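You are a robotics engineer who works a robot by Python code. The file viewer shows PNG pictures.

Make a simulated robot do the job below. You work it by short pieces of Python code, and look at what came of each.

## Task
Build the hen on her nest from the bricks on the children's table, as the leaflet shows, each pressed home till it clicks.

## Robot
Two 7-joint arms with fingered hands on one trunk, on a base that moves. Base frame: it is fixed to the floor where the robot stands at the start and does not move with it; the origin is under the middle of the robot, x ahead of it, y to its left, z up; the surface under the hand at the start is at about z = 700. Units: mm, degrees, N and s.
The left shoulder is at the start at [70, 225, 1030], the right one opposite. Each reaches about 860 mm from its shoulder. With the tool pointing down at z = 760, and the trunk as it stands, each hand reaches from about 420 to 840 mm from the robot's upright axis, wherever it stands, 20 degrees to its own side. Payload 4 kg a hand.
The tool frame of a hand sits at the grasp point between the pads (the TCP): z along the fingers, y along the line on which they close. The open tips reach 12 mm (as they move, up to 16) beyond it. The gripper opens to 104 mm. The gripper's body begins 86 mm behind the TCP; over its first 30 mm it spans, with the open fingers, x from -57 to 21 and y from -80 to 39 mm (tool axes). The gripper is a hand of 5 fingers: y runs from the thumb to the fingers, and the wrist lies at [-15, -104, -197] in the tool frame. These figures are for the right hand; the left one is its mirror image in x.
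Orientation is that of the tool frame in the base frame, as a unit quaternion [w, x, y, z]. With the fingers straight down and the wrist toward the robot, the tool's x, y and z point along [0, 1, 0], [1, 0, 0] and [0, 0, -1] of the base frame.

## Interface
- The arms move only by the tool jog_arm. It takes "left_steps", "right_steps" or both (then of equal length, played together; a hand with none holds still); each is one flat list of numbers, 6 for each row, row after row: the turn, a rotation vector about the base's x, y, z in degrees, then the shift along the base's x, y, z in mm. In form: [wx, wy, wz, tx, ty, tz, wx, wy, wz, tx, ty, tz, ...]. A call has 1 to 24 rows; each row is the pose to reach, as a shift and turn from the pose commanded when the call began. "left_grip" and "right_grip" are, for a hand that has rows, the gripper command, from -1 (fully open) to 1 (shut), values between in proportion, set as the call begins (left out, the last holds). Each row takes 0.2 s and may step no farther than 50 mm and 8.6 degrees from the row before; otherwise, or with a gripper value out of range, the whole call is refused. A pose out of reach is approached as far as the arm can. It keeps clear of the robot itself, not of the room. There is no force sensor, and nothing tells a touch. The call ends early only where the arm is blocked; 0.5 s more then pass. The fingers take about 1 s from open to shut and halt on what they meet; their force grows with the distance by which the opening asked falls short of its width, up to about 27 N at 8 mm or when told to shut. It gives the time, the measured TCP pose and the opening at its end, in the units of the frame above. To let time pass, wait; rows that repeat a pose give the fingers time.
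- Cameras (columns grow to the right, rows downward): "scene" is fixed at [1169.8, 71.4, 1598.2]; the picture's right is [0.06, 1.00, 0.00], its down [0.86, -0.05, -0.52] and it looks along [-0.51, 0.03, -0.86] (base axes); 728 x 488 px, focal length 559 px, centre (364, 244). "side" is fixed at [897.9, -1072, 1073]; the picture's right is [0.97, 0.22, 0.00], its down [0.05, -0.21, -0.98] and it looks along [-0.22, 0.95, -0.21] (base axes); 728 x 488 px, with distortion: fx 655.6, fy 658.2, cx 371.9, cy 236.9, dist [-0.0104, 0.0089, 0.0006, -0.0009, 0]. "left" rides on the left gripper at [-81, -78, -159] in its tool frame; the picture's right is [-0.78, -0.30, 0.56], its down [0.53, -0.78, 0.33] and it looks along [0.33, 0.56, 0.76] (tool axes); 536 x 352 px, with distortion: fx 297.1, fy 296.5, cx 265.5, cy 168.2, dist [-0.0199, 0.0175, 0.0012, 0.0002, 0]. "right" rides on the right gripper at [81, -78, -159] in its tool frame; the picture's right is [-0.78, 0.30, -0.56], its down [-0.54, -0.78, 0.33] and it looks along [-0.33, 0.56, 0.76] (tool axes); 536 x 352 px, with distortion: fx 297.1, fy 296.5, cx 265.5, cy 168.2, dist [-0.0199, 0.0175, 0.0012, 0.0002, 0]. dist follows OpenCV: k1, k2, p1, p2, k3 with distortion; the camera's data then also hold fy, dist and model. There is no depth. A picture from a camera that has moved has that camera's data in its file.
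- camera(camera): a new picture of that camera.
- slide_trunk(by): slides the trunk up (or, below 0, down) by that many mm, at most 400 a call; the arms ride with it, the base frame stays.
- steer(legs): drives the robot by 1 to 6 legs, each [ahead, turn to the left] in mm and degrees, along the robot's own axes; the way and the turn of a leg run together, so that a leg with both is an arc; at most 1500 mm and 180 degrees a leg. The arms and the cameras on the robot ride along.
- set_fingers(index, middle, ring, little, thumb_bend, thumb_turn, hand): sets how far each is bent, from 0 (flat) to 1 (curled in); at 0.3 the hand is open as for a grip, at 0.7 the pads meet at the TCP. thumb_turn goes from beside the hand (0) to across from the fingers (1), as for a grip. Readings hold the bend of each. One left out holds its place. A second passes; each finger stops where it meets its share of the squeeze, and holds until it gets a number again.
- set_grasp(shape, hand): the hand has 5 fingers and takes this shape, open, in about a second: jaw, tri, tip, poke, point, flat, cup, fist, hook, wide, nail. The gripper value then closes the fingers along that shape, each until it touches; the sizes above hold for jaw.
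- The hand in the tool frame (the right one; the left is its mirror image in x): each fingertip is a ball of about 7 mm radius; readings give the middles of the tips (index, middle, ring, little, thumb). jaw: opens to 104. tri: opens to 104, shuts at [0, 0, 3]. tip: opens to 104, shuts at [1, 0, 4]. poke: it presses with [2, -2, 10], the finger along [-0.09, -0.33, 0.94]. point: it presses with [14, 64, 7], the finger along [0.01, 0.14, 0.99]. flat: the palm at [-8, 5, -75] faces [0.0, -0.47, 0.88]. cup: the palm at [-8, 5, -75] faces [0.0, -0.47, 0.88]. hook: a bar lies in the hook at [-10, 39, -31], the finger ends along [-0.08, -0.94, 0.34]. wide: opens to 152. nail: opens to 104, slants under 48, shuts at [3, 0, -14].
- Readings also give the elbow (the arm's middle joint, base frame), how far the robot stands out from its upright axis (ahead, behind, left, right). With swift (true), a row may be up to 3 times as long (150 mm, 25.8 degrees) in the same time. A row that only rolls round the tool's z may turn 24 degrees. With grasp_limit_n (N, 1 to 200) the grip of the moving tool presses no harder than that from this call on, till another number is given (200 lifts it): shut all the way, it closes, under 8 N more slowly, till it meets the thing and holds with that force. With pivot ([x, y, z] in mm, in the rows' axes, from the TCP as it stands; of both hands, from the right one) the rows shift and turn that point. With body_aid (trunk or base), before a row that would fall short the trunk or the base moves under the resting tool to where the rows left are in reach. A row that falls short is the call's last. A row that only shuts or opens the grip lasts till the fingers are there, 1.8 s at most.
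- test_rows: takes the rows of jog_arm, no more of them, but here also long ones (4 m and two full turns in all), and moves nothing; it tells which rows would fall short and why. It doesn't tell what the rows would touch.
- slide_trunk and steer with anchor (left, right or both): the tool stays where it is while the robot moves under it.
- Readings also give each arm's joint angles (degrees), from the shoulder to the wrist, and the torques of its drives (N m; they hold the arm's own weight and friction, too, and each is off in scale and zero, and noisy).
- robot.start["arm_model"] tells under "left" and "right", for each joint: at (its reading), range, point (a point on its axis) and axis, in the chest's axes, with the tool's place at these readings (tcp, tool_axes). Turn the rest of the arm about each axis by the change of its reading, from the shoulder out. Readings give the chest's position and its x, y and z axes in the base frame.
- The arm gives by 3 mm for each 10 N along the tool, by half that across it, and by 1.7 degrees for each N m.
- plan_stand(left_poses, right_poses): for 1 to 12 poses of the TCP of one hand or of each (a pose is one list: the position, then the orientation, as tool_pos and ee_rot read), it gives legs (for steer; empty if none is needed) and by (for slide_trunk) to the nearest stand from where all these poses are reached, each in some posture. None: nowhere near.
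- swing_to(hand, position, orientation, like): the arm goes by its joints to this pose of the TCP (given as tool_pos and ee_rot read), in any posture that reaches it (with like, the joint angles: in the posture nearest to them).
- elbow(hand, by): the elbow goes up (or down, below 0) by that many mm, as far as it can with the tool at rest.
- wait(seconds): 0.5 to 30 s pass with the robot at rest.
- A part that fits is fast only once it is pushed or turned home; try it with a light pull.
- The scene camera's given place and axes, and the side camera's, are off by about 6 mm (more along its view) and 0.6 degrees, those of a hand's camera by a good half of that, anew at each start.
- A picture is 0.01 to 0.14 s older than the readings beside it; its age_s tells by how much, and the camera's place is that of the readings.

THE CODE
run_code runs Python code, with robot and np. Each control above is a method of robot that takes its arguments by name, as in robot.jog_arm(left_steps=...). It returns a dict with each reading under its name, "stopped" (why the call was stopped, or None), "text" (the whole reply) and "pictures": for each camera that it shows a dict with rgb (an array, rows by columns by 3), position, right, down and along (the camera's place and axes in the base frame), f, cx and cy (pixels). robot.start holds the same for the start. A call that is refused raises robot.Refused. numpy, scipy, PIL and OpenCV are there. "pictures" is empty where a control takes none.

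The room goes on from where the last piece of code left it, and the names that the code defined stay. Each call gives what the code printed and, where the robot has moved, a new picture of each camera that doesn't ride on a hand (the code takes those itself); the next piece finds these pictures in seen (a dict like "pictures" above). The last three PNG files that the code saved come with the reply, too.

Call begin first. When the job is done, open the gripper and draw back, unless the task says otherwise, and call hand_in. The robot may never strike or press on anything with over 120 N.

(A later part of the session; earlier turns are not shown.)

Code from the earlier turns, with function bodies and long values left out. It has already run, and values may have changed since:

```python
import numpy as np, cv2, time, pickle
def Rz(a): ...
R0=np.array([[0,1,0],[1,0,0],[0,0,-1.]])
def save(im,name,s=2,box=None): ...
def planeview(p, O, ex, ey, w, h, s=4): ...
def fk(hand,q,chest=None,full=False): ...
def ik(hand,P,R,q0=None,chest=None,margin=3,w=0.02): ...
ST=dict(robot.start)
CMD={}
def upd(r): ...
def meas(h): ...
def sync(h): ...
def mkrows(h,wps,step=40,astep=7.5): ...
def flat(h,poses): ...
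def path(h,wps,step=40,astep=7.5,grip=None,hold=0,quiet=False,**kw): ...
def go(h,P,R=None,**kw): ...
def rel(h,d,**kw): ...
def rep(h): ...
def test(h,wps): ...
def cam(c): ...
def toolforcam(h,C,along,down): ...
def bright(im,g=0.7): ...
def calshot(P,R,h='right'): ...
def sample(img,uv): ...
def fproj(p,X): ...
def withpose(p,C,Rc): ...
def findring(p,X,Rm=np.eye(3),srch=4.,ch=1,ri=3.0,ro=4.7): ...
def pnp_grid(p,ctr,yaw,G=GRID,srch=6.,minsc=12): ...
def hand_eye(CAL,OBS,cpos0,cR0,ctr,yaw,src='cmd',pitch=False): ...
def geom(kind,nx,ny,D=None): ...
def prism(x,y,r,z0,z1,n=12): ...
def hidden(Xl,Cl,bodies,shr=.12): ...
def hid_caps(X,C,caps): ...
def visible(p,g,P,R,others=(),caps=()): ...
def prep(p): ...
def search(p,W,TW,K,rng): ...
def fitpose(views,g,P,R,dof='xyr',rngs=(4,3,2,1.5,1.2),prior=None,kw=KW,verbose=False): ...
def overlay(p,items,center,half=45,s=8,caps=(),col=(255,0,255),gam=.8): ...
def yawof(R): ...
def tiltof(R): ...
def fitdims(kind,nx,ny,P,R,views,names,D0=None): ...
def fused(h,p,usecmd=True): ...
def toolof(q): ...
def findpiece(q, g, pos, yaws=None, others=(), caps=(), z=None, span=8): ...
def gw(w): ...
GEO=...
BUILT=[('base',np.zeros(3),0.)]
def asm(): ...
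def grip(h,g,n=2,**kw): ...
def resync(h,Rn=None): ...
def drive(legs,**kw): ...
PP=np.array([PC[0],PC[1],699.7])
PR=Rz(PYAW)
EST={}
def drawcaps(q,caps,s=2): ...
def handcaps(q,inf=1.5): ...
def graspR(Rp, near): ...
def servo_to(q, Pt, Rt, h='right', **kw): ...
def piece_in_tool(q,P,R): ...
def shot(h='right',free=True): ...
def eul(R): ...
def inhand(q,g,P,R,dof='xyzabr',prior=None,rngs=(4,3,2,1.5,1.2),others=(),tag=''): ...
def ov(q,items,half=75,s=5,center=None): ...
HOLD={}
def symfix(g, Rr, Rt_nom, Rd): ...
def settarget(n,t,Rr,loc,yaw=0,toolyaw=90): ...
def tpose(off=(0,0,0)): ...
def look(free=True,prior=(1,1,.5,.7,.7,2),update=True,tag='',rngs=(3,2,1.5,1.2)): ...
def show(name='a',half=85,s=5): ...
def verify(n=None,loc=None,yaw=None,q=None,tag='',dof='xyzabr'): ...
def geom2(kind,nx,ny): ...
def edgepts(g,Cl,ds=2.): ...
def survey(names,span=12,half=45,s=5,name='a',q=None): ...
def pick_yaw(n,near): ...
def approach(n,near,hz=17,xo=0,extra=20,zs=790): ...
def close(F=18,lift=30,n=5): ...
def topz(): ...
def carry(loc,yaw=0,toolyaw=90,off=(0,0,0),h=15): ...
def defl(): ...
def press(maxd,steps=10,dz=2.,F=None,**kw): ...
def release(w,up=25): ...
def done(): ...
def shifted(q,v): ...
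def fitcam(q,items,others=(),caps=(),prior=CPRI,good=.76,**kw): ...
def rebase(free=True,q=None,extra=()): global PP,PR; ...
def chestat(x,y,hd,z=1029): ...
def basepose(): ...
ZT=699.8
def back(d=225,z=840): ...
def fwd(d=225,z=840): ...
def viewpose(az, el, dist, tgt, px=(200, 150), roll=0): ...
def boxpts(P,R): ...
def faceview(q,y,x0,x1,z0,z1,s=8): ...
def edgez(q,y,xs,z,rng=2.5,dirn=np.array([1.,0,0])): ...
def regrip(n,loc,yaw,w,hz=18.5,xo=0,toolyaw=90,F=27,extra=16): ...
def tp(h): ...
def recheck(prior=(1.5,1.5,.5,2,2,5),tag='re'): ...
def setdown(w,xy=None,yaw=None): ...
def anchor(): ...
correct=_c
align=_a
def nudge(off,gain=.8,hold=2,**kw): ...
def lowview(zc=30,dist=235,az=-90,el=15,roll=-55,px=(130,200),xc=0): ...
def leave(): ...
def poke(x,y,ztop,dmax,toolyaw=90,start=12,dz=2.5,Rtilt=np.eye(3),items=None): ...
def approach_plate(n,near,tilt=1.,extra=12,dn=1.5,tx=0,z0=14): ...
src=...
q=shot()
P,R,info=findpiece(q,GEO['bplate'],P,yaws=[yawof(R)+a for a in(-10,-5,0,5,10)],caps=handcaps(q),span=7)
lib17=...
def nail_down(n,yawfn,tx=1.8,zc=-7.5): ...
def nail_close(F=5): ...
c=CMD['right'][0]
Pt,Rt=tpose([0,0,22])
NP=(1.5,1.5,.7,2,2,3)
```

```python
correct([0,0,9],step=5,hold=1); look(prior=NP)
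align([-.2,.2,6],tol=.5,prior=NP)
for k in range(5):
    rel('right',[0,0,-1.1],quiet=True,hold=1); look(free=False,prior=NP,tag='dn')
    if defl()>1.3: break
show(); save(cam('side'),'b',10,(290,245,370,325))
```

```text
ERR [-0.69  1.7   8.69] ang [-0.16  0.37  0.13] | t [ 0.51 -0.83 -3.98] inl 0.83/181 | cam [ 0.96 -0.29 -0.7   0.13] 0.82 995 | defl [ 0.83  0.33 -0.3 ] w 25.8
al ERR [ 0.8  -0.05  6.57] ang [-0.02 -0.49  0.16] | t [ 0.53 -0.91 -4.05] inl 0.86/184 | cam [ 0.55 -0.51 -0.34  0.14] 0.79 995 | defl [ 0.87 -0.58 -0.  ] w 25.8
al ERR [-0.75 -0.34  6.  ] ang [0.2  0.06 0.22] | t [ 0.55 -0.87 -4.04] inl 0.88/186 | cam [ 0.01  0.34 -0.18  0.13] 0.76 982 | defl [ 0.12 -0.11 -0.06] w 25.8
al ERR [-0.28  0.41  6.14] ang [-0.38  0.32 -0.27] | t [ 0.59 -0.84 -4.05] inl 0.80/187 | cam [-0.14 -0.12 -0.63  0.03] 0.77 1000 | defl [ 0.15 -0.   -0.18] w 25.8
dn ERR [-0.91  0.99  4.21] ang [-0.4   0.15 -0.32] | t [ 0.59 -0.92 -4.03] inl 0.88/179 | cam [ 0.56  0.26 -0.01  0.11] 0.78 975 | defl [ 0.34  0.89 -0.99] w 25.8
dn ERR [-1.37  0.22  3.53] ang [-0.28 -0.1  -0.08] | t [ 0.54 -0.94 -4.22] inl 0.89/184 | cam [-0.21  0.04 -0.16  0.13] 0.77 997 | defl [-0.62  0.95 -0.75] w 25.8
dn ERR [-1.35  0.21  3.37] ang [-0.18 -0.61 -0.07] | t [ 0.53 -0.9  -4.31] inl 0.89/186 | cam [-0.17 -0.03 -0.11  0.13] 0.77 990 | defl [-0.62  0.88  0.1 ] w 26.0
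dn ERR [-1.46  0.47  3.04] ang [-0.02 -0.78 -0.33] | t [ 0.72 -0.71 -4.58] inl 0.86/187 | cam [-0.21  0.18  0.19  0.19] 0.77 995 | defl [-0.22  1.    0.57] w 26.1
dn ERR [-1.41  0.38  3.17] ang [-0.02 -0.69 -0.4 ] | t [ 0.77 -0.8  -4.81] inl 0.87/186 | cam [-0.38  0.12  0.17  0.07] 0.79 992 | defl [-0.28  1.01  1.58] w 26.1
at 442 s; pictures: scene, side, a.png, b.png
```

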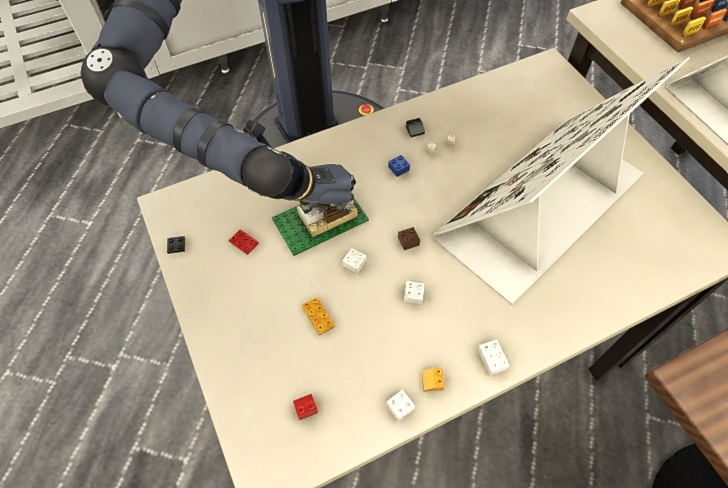

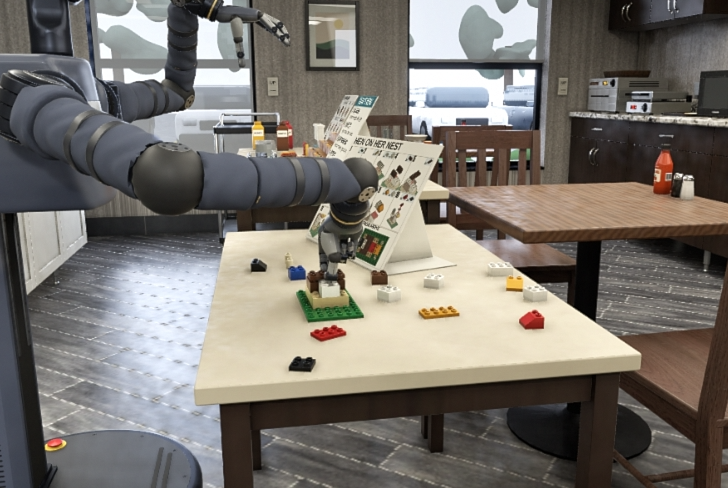

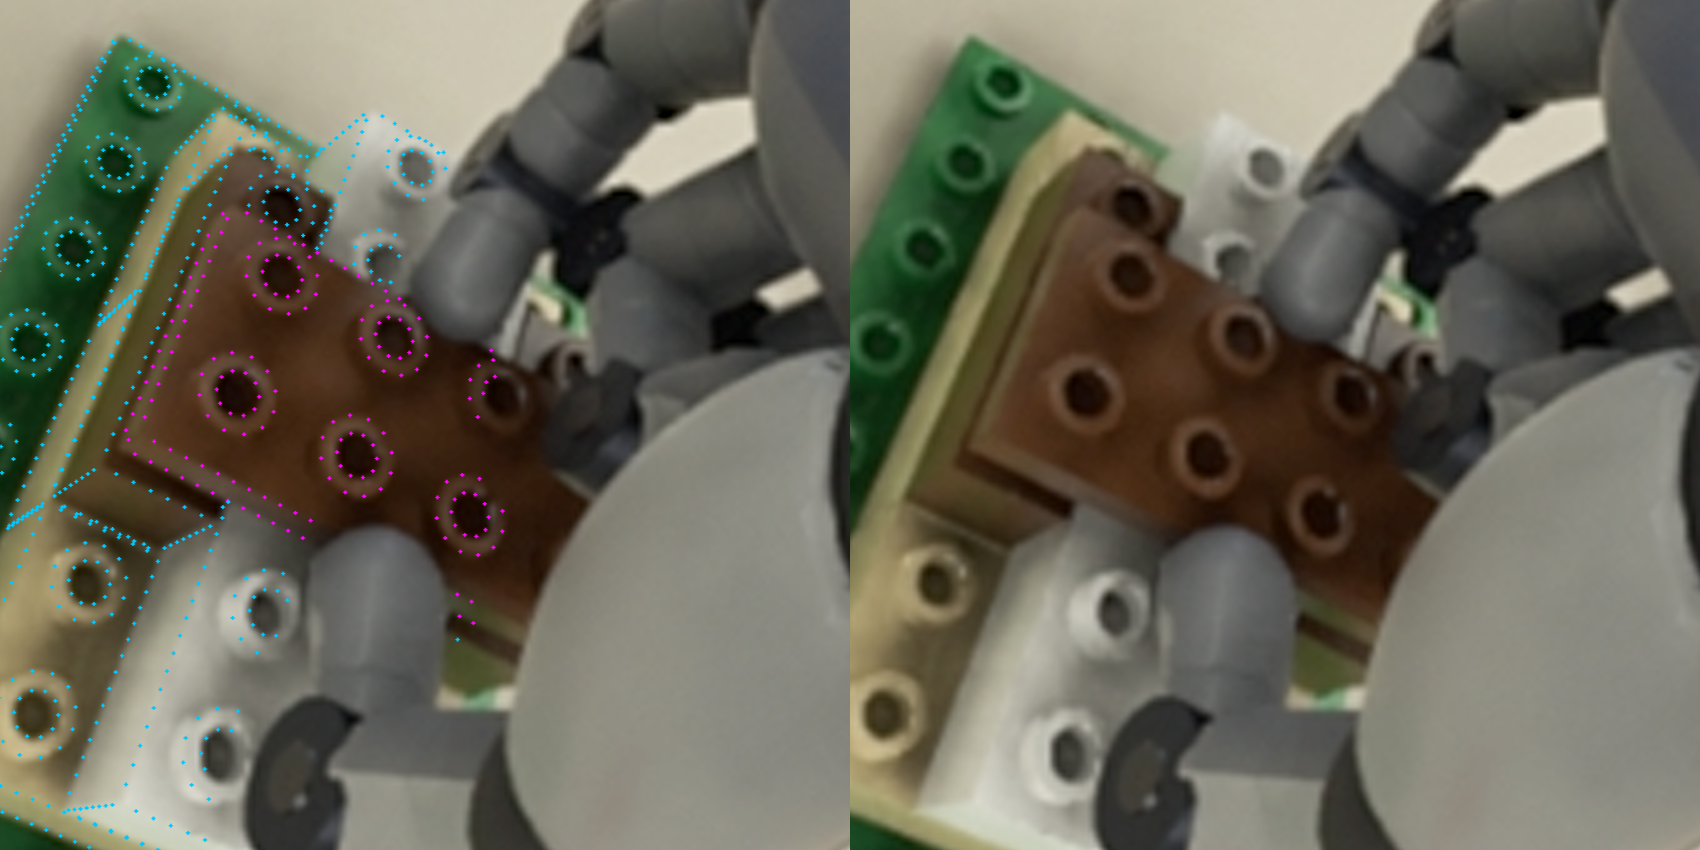

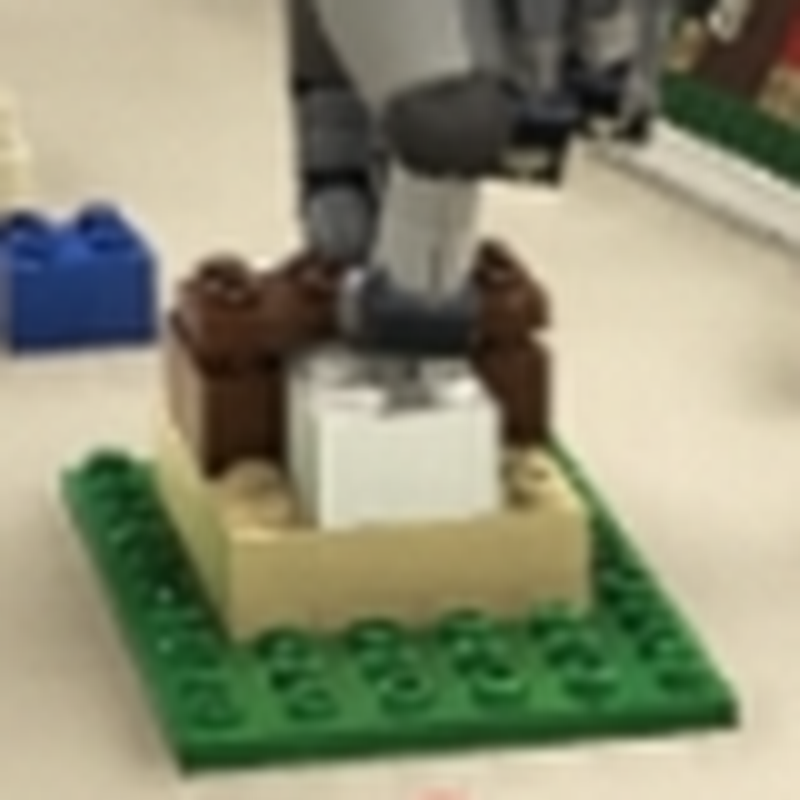

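```python
def loscorr(ztrue):
    q=HOLD['q']; d=PR.T@(HOLD['P']-q['position']); e=HOLD['e']; return e+d*(ztrue-e[2])/d[2]
rel('right',PR@[0.9,0,1.2],quiet=True,hold=1); look(free=False,prior=NP); print(loscorr(4.1))
for k in range(4):
    e=loscorr(4.1)
    if np.abs(e[:2]).max()<.35: break
    rel('right',PR@[-.7*e[0],-.7*e[1],0],quiet=True,hold=1); look(free=False,prior=NP); print(loscorr(4.1))
rel('right',[0,0,-1.5],quiet=True,hold=1); look(free=False,prior=NP); print(loscorr(3.9))
show()
```

```text
ERR [-0.19  0.25  2.98] ang [-0.38 -0.03 -0.13] | t [ 0.85 -0.82 -4.85] inl 0.90/186 | cam [-0.23 -0.51  0.25  0.17] 0.78 1000 | defl [-0.21  0.71  0.13] w 26.1
[ 0.34 -0.24  4.1 ]
 ERR [-0.21  0.29  2.9 ] ang [-0.45 -0.18 -0.24] | t [ 0.68 -0.68 -4.86] inl 0.93/188 | cam [ 0.05 -0.84 -0.85  0.05] 0.77 993 | defl [-0.26  0.54  1.56] w 26.2
[ 0.26 -0.15  3.9 ]
at 443 s; pictures: scene, side, a.png
```

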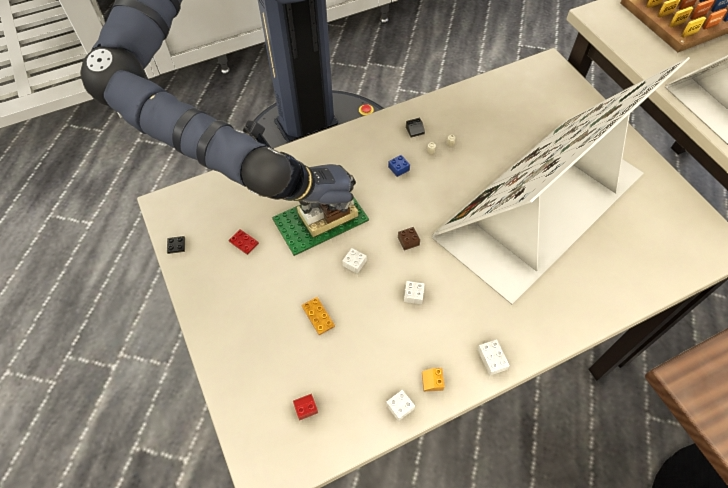

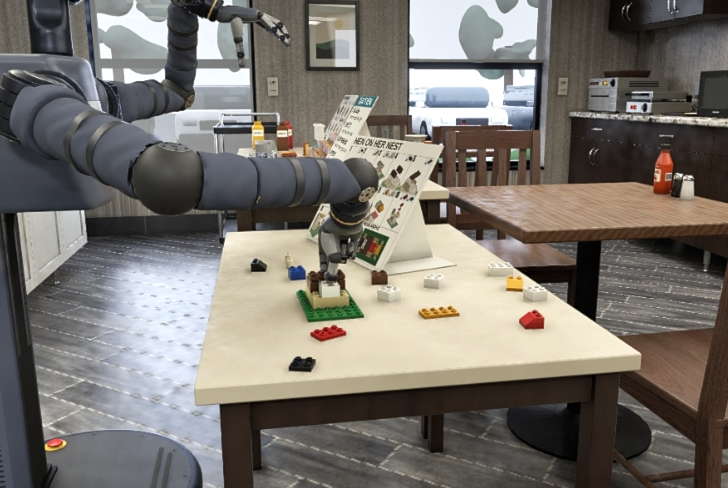

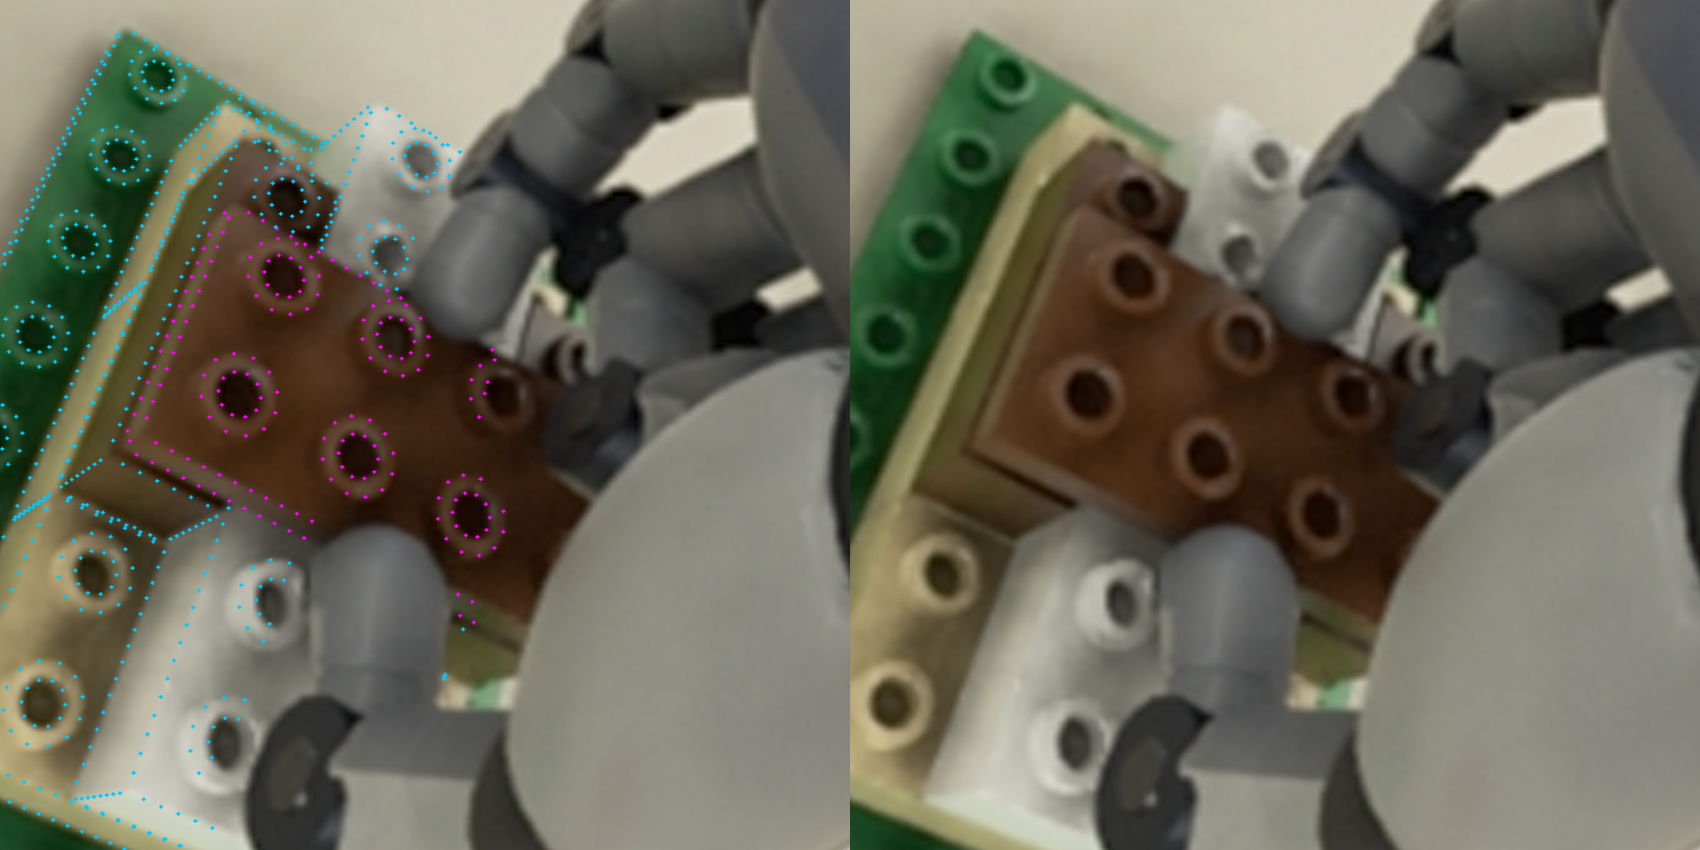

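```python
rel('right',[0,0,1.0],quiet=True,hold=1)
grip('right',gw(39),n=5); rel('right',[0,0,25],quiet=True,step=5)
q,it,A=verify(loc=[-16,0,44.8+3.9]); save(np.hstack([ov(q,[it]+A),overlay(q,[],it[1]+[0,0,10],75,5)]),'a',1); verify(loc=[-16,0,44.8+3.9],dof='xyr')
save(cam('side'),'b',10,(290,245,370,325))
```

```text
bplate 6dof [-0.54  0.5  -1.4 ] [ 0.43 -0.04 -0.37] inl 0.88 | z only -0.20 inl 0.88 | cam [-0.57 -0.57 -0.41  0.11] 0.82
 bplate 6dof [ 0.07 -0.04  0.  ] [-0.    0.   -0.09] inl 0.85 | z only -0.20 inl 0.85 | cam [-0.64 -0.71 -0.33  0.12] 0.82
at 447 s; pictures: scene, side, a.png, b.png
```

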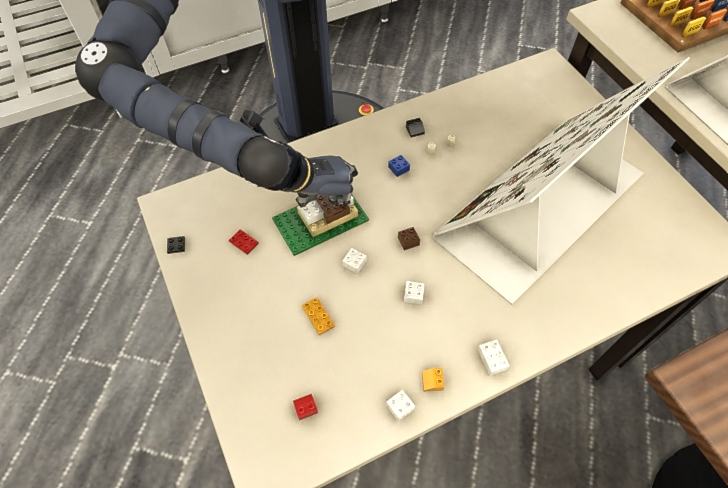

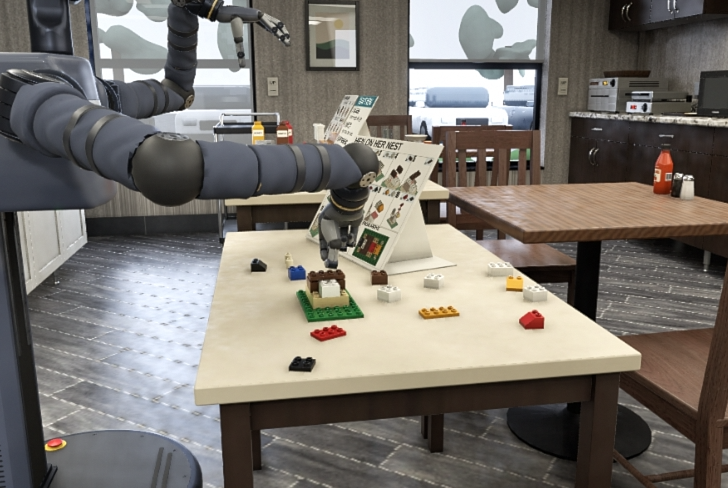

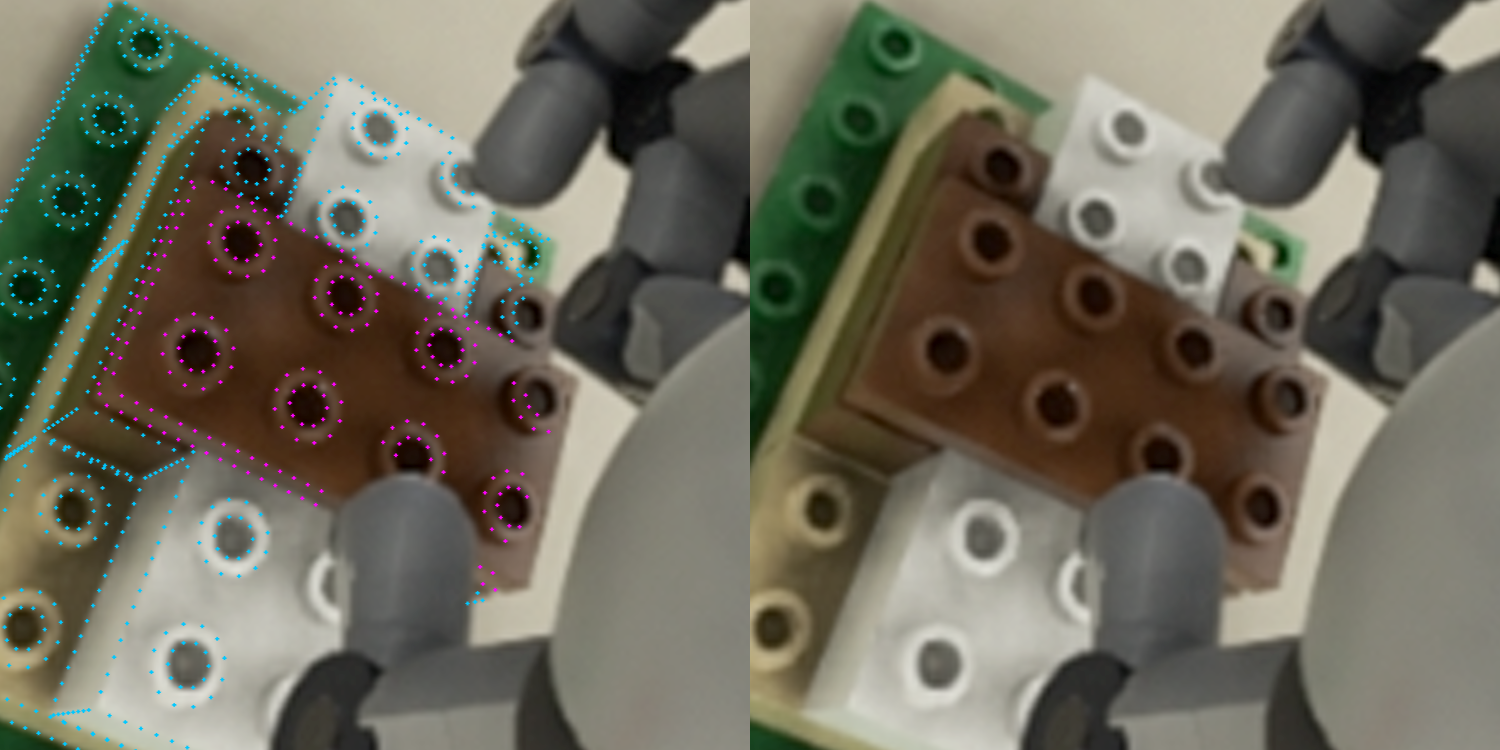

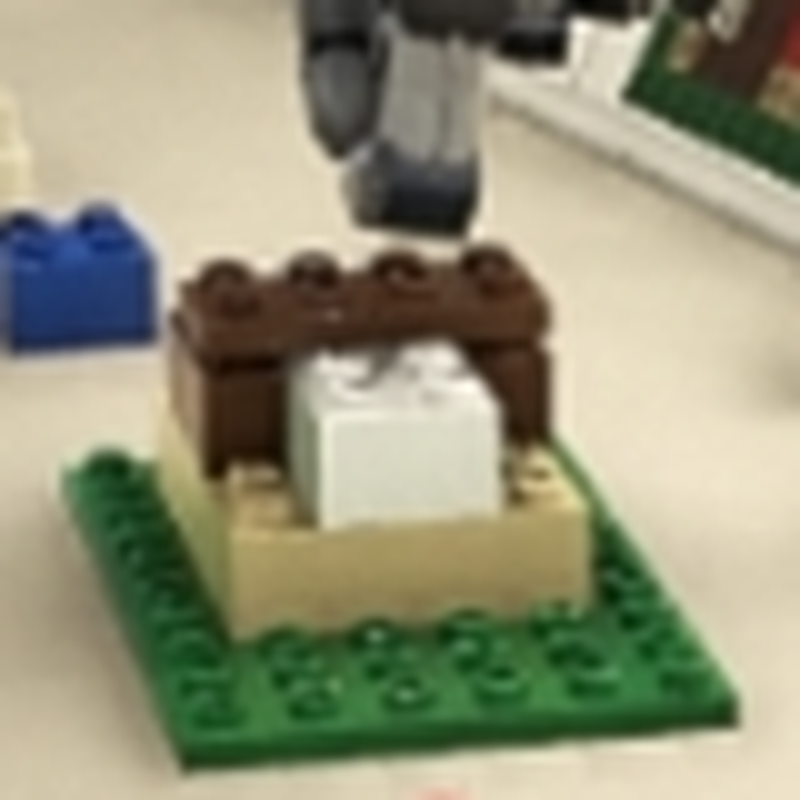

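```python
rel('right',[0,0,40],quiet=True); rebase(extra=[it])
upd(robot.set_grasp(shape='tri',hand='right'))
lib18=r'''
def tripress(n,loc,yaw,x,y,ztop,g,dmax,toolyaw=90,dz=2.5,zoff=3.9,start=14):
    it=(GEO[n],PP+PR@(np.array(loc,float)+[0,0,zoff]),PR@Rz(yaw)); A=[a for a,b in zip(asm(),BUILT) if b[0]!=n]
    Rt=PR@Rz(toolyaw)@R0; Pt=PP+PR@[x,y,ztop+zoff+11.5+start]; c=CMD['right'][0]
    go('right',[Pt[0],Pt[1],max(c[2],Pt[2])],Rt,quiet=True,grip=g,grasp_limit_n=200,hold=4); go('right',Pt,Rt,step=15,quiet=True)
    q=shot(); q,info=fitcam(q,A,[it],handcaps(q)); print('cam',info['d'],info['inl'],q['tips'][[0,1,4]].ravel())
    servo_to(q,Pt-[0,0,start-4],Rt,step=6,quiet=True,hold=1); q=shot(); q,info=fitcam(q,A,[it],handcaps(q)); servo_to(q,Pt-[0,0,start-2],Rt,step=6,quiet=True,hold=1); top=CMD['right']; P,R=it[1:]
    for k in range(16):
        rel('right',[0,0,-dz],quiet=True); q=shot(free=False); caps=handcaps(q); q,info=fitcam(q,A,[it],caps,good=.7); T,_=toolof(q)
        P,R,i2=fitpose([(q,A,caps)],GEO[n],P,R,'zab',prior=(2,2,2),rngs=(3,2,1.3)); it=(GEO[n],P,R)
        d=T[2]-CMD['right'][0][2]; print('tcp',PR.T@(T-PP)-[x,y,ztop+11.5],'defl %.1f'%d,'piece z %.2f'%((PR.T@(P-PP))[2]-loc[2]),eul(PR.T@R)[:2],'%.2f'%i2['inl'],q['tips'][[0,1,4]].ravel())
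        if d>dmax or np.abs(eul(PR.T@R)[:2]).max()>6: break
    save(np.hstack([ov(q,[it]+A),overlay(q,[],it[1]+[0,0,10],75,5)]),'b',1)
    path('right',[(top[0]-[0,0,2],None)],step=1.5,quiet=True); go('right',top[0]+[0,0,start+10],step=8,quiet=True)
'''
open('lib18.py','w').write(lib18); exec(lib18)
tripress('bplate',[-16,0,44.8],0,-16,0,55.5,.42,15)
HOLD.update(loc=np.array([-16,0,44.8])); grip('right',gw(70),n=3)
q,it,A=verify(); save(np.hstack([ov(q,[it]+A),overlay(q,[],it[1]+[0,0,10],75,5)]),'a',1); save(cam('side'),'c',10,(290,245,370,325))
```

```text
plate [565.98  13.83 699.2 ] -63.36 0.86 [-1.4   0.06 -0.38  0.24  0.    0.04]
cam [ 0.94 -0.72 -0.35  0.06 -0.18  0.04] 0.81 [  8.1  21.8   3.9  -8.7  22.5   3.6   0.  -22.8   3.6]
tcp [0.32 0.1  4.39] defl 0.5 piece z 3.37 [-0.19 -0.31] 0.88 [  8.1  21.8   3.9  -8.7  22.5   3.6   0.  -22.8   3.6]
tcp [0.21 0.22 4.11] defl 2.8 piece z 3.19 [ 0.23 -0.03] 0.90 [  8.1  21.8   3.9  -8.7  22.5   3.6   0.  -22.8   3.6]
tcp [-0.14  0.39  3.93] defl 5.1 piece z 2.87 [-0.15 -1.16] 0.85 [  8.1  21.8   3.9  -8.7  22.5   3.6   0.  -22.8   3.6]
tcp [-0.35  0.84  3.56] defl 7.2 piece z 2.71 [ 0.28 -0.77] 0.88 [  8.9  20.7   4.2  -8.7  22.5   3.6   0.5 -24.2   2.3]
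tcp [-0.27  0.55  3.24] defl 9.4 piece z 2.50 [ 0.47 -0.26] 0.88 [  8.9  20.7   4.2  -8.7  22.5   3.6  -0.1 -23.    2.8]
tcp [-0.54  0.59  3.12] defl 11.8 piece z 2.32 [ 0.67 -0.34] 0.87 [  8.5  21.9   4.   -8.9  20.9   4.   -0.5 -24.4   3.9]
tcp [-0.84 -0.26  0.89] defl 12.0 piece z 0.02 [ 0.3  -0.92] 0.91 [  8.5  21.9   4.   -9.2  23.4   3.8  -0.8 -22.9   3.4]
tcp [-1.    0.56  0.83] defl 14.5 piece z -0.04 [ 0.17 -0.69] 0.89 [  8.1  21.6   4.2  -9.2  23.4   3.8  -0.8 -22.9   3.4]
tcp [-0.98  0.77  0.55] defl 16.7 piece z -0.06 [ 0.18 -0.62] 0.87 [  8.5  23.1   3.4  -9.3  21.7   3.9  -1.1 -24.5   3.1]
 bplate 6dof [ 0.24  0.31 -0.95] [ 0.16 -0.49  0.04] inl 0.90 | z only -0.41 inl 0.88 | cam [ 0.86 -0.87 -0.36  0.03] 0.81
at 466 s; pictures: scene, side, b.png, a.png, c.png
```

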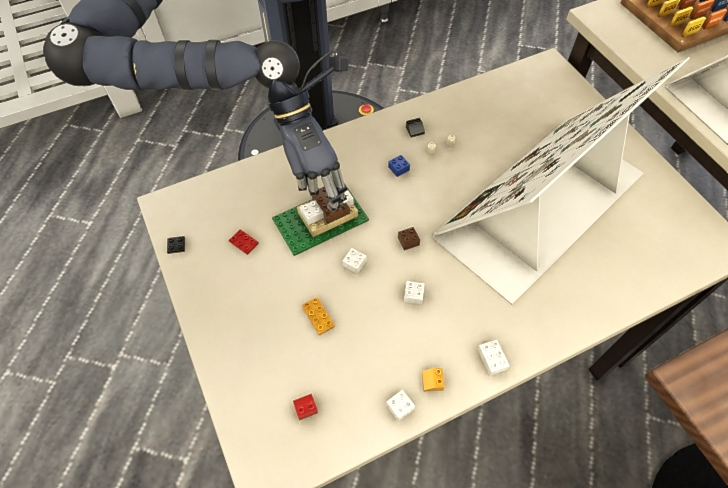

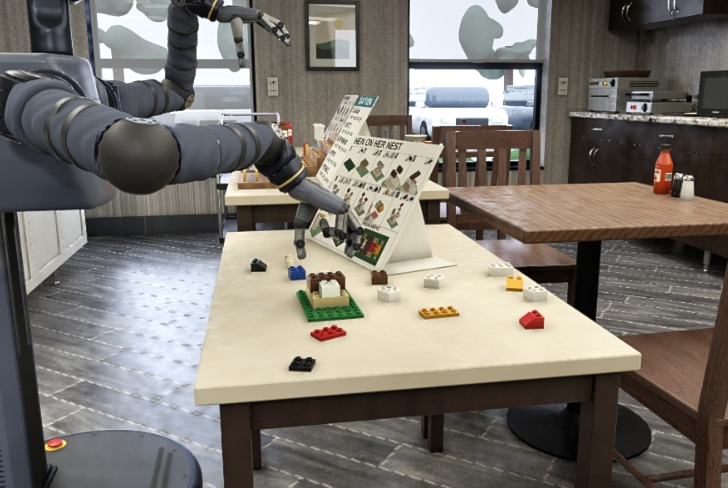

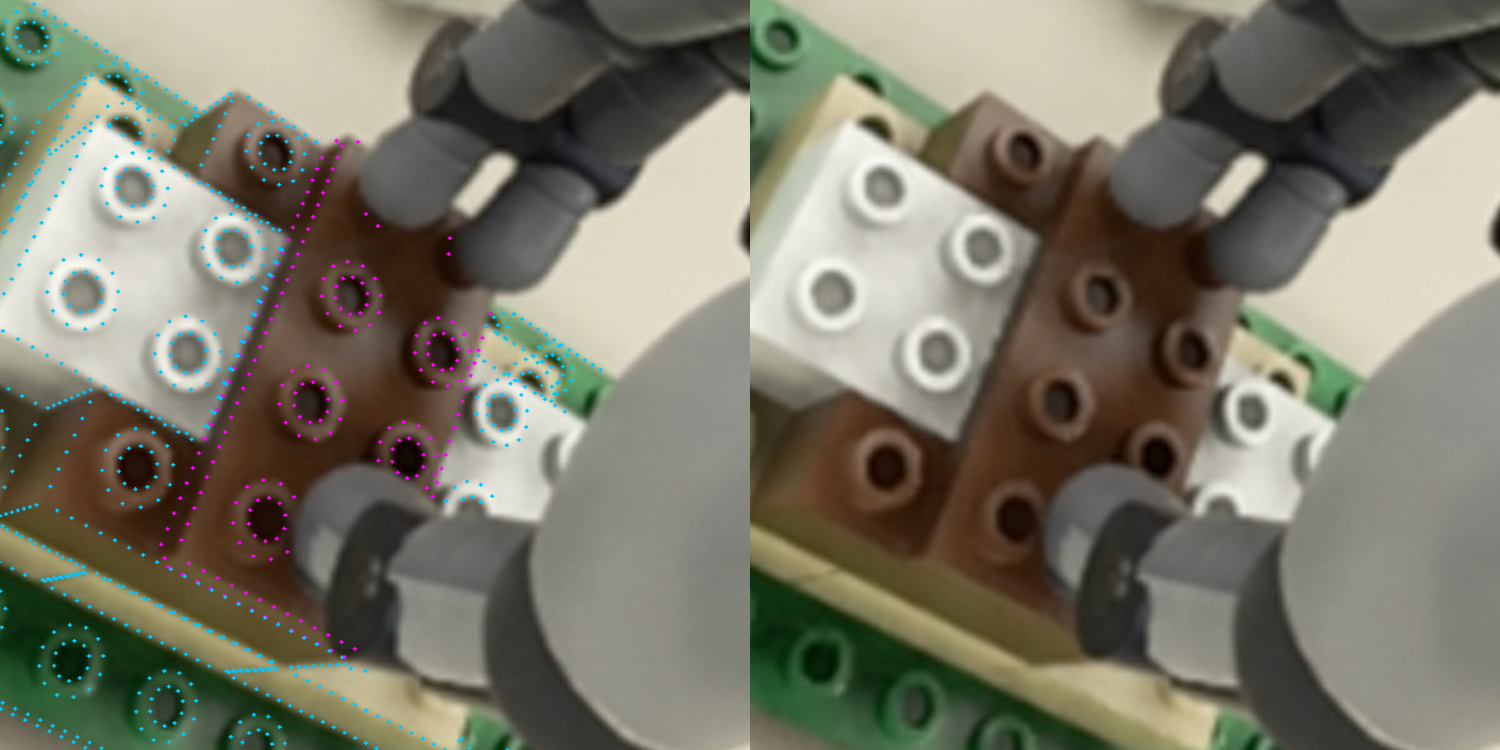

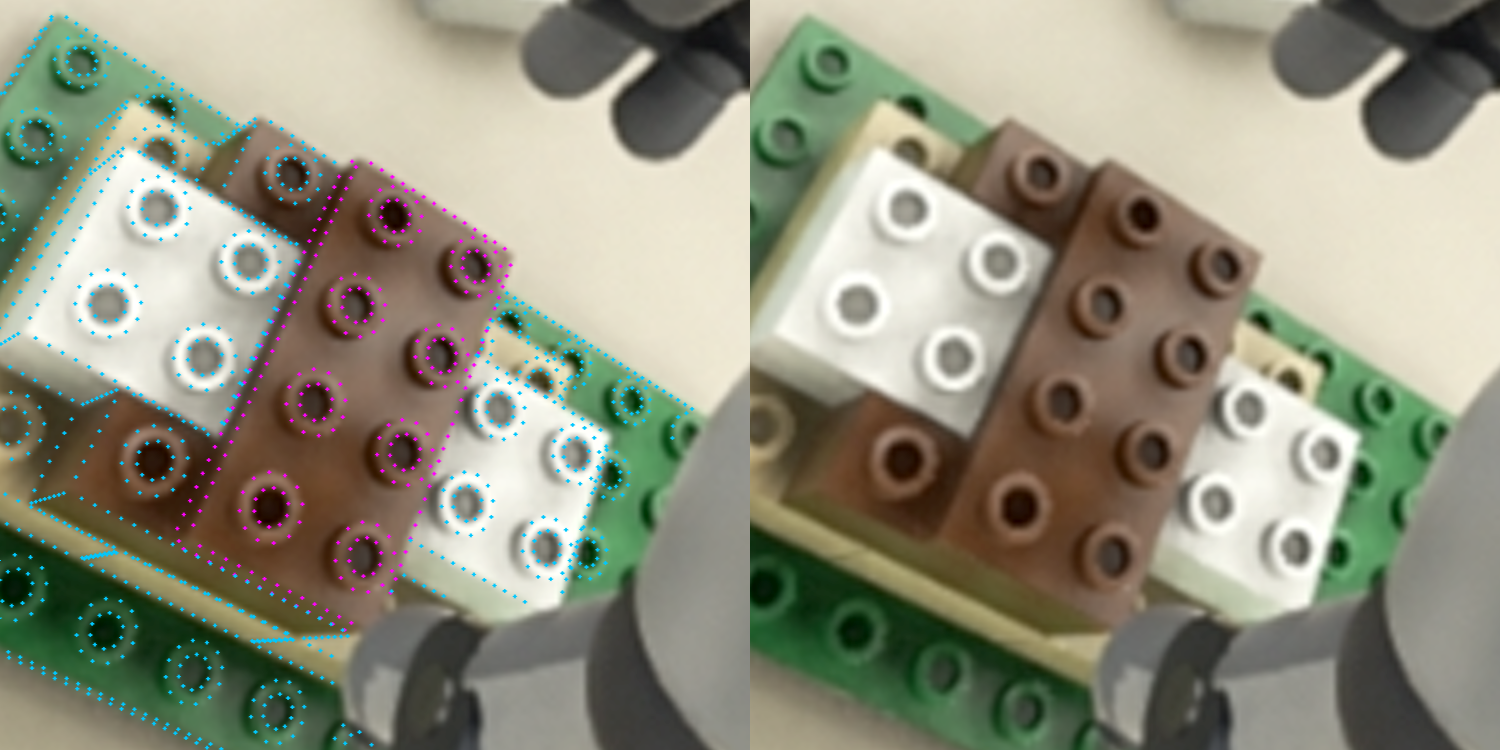

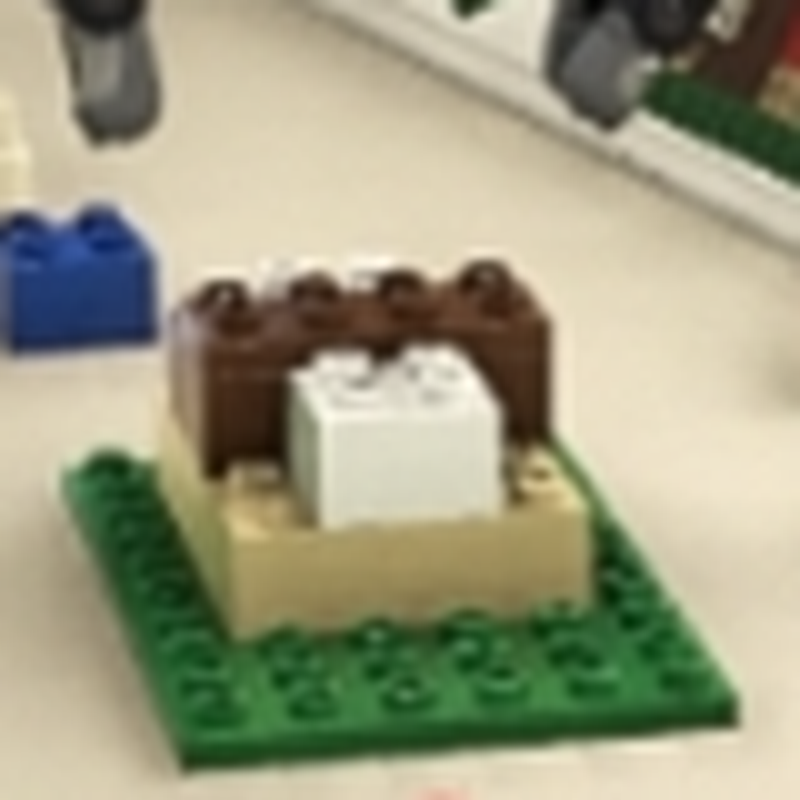

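```python
done(); rebase()
path('right',[(CMD['right'][0]+[0,0,20],None),([690,60,800],Rz(45)@R0)],quiet=True)
q=survey(['wB','wC','b22'],half=40,s=5,name='c')
approach('wB',40,hz=17.5,extra=20); close(F=27)
carry([16,0,44.8],off=(2.5,0,0),h=12)
align([1,0,7],n=1); align([0.1,0,5.5],tol=.55); show()
```

```text
plate [565.1   14.68 699.2 ] -63.42 0.81 [ 0.86 -0.86 -0.09  0.07 -0.05  0.06]
wB [664.76  75.06 699.8 ] 55.5 inl 0.98 184
wC [734.36 175.98 699.8 ] 77.8 inl 0.93 170
b22 [623.12 177.15 699.8 ] 18.2 inl 0.81 188
hover [663.97  74.88 699.8 ] 55.451676369083124 0.9239766081871345 [71.2, 45.4, -80.8, 83.9, 71.6, -47.7, 9.3]
low in tool [ 1.3  -0.64 21.35] [-0.09  0.15  0.27] | world [663.59  74.57 699.8 ] [-0.    0.   55.66] n 175 inl 0.86 sd [0.09 0.08 0.36]
at in tool [-0.72  0.88 18.12] [ 0.06 -0.1  -0.59] | world [664.5   74.63 699.8 ] [-0.   0.  55.3] n 180 inl 0.88 sd [0.08 0.07 0.31]
w 22.8 [[8.7, 18.7, 4.3], [-9.2, 17.2, 4.0]] [0.2, -21.7, 2.8]
closed in tool [-0.63 -1.33 18.15] [-0.29 -0.13 -0.87] | world [663.43  72.5  699.76] [-0.21 -0.32 55.1 ] n 133 inl 0.90 sd [0.3  0.13 0.36 0.49 0.51 0.38]
lifted in tool [-0.64 -1.21 18.1 ] [-0.42 -0.41 -0.86] | world [662.73  73.76 729.77] [-0.04 -0.6  55.06] n 119 inl 0.91 sd [0.31 0.15 0.35 0.59 0.55 0.38]
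high ERR [ 3.42  0.2  31.6 ] ang [-0.38  0.4  -0.68] | t [-0.74 -1.38 18.05] inl 0.88/130 | cam [ 0.45 -0.2  -0.71 -0.05] 0.83 1650 | defl [ 0.66 -0.47 -0.54] w 22.9
[70.5, 61.7, -81.6, 118.2, 46.4, -65.5, 60.7]
hover ERR [ 2.32 -0.21 12.55] ang [-0.05  0.04 -0.22] | t [-0.69 -1.43 18.06] inl 0.88/134 | cam [ 0.51 -0.24 -0.37 -0.15] 0.82 1542 | defl [ 0.48 -0.39 -0.12] w 22.9
al ERR [1.34 0.32 7.59] ang [-0.03 -0.5   0.  ] | t [-0.84 -1.52 17.82] inl 0.87/142 | cam [ 0.85 -0.1   0.15 -0.02] 0.81 1526 | defl [ 0.91 -0.27  0.19] w 22.9
al ERR [-0.43  0.26  5.45] ang [0.21 0.05 0.15] | t [-0.76 -1.52 17.85] inl 0.88/132 | cam [ 0.74  0.12  0.15 -0.09] 0.82 1508 | defl [0.82 0.19 0.17] w 22.9
at 478 s; pictures: scene, side, c.png, b.png, a.png
```

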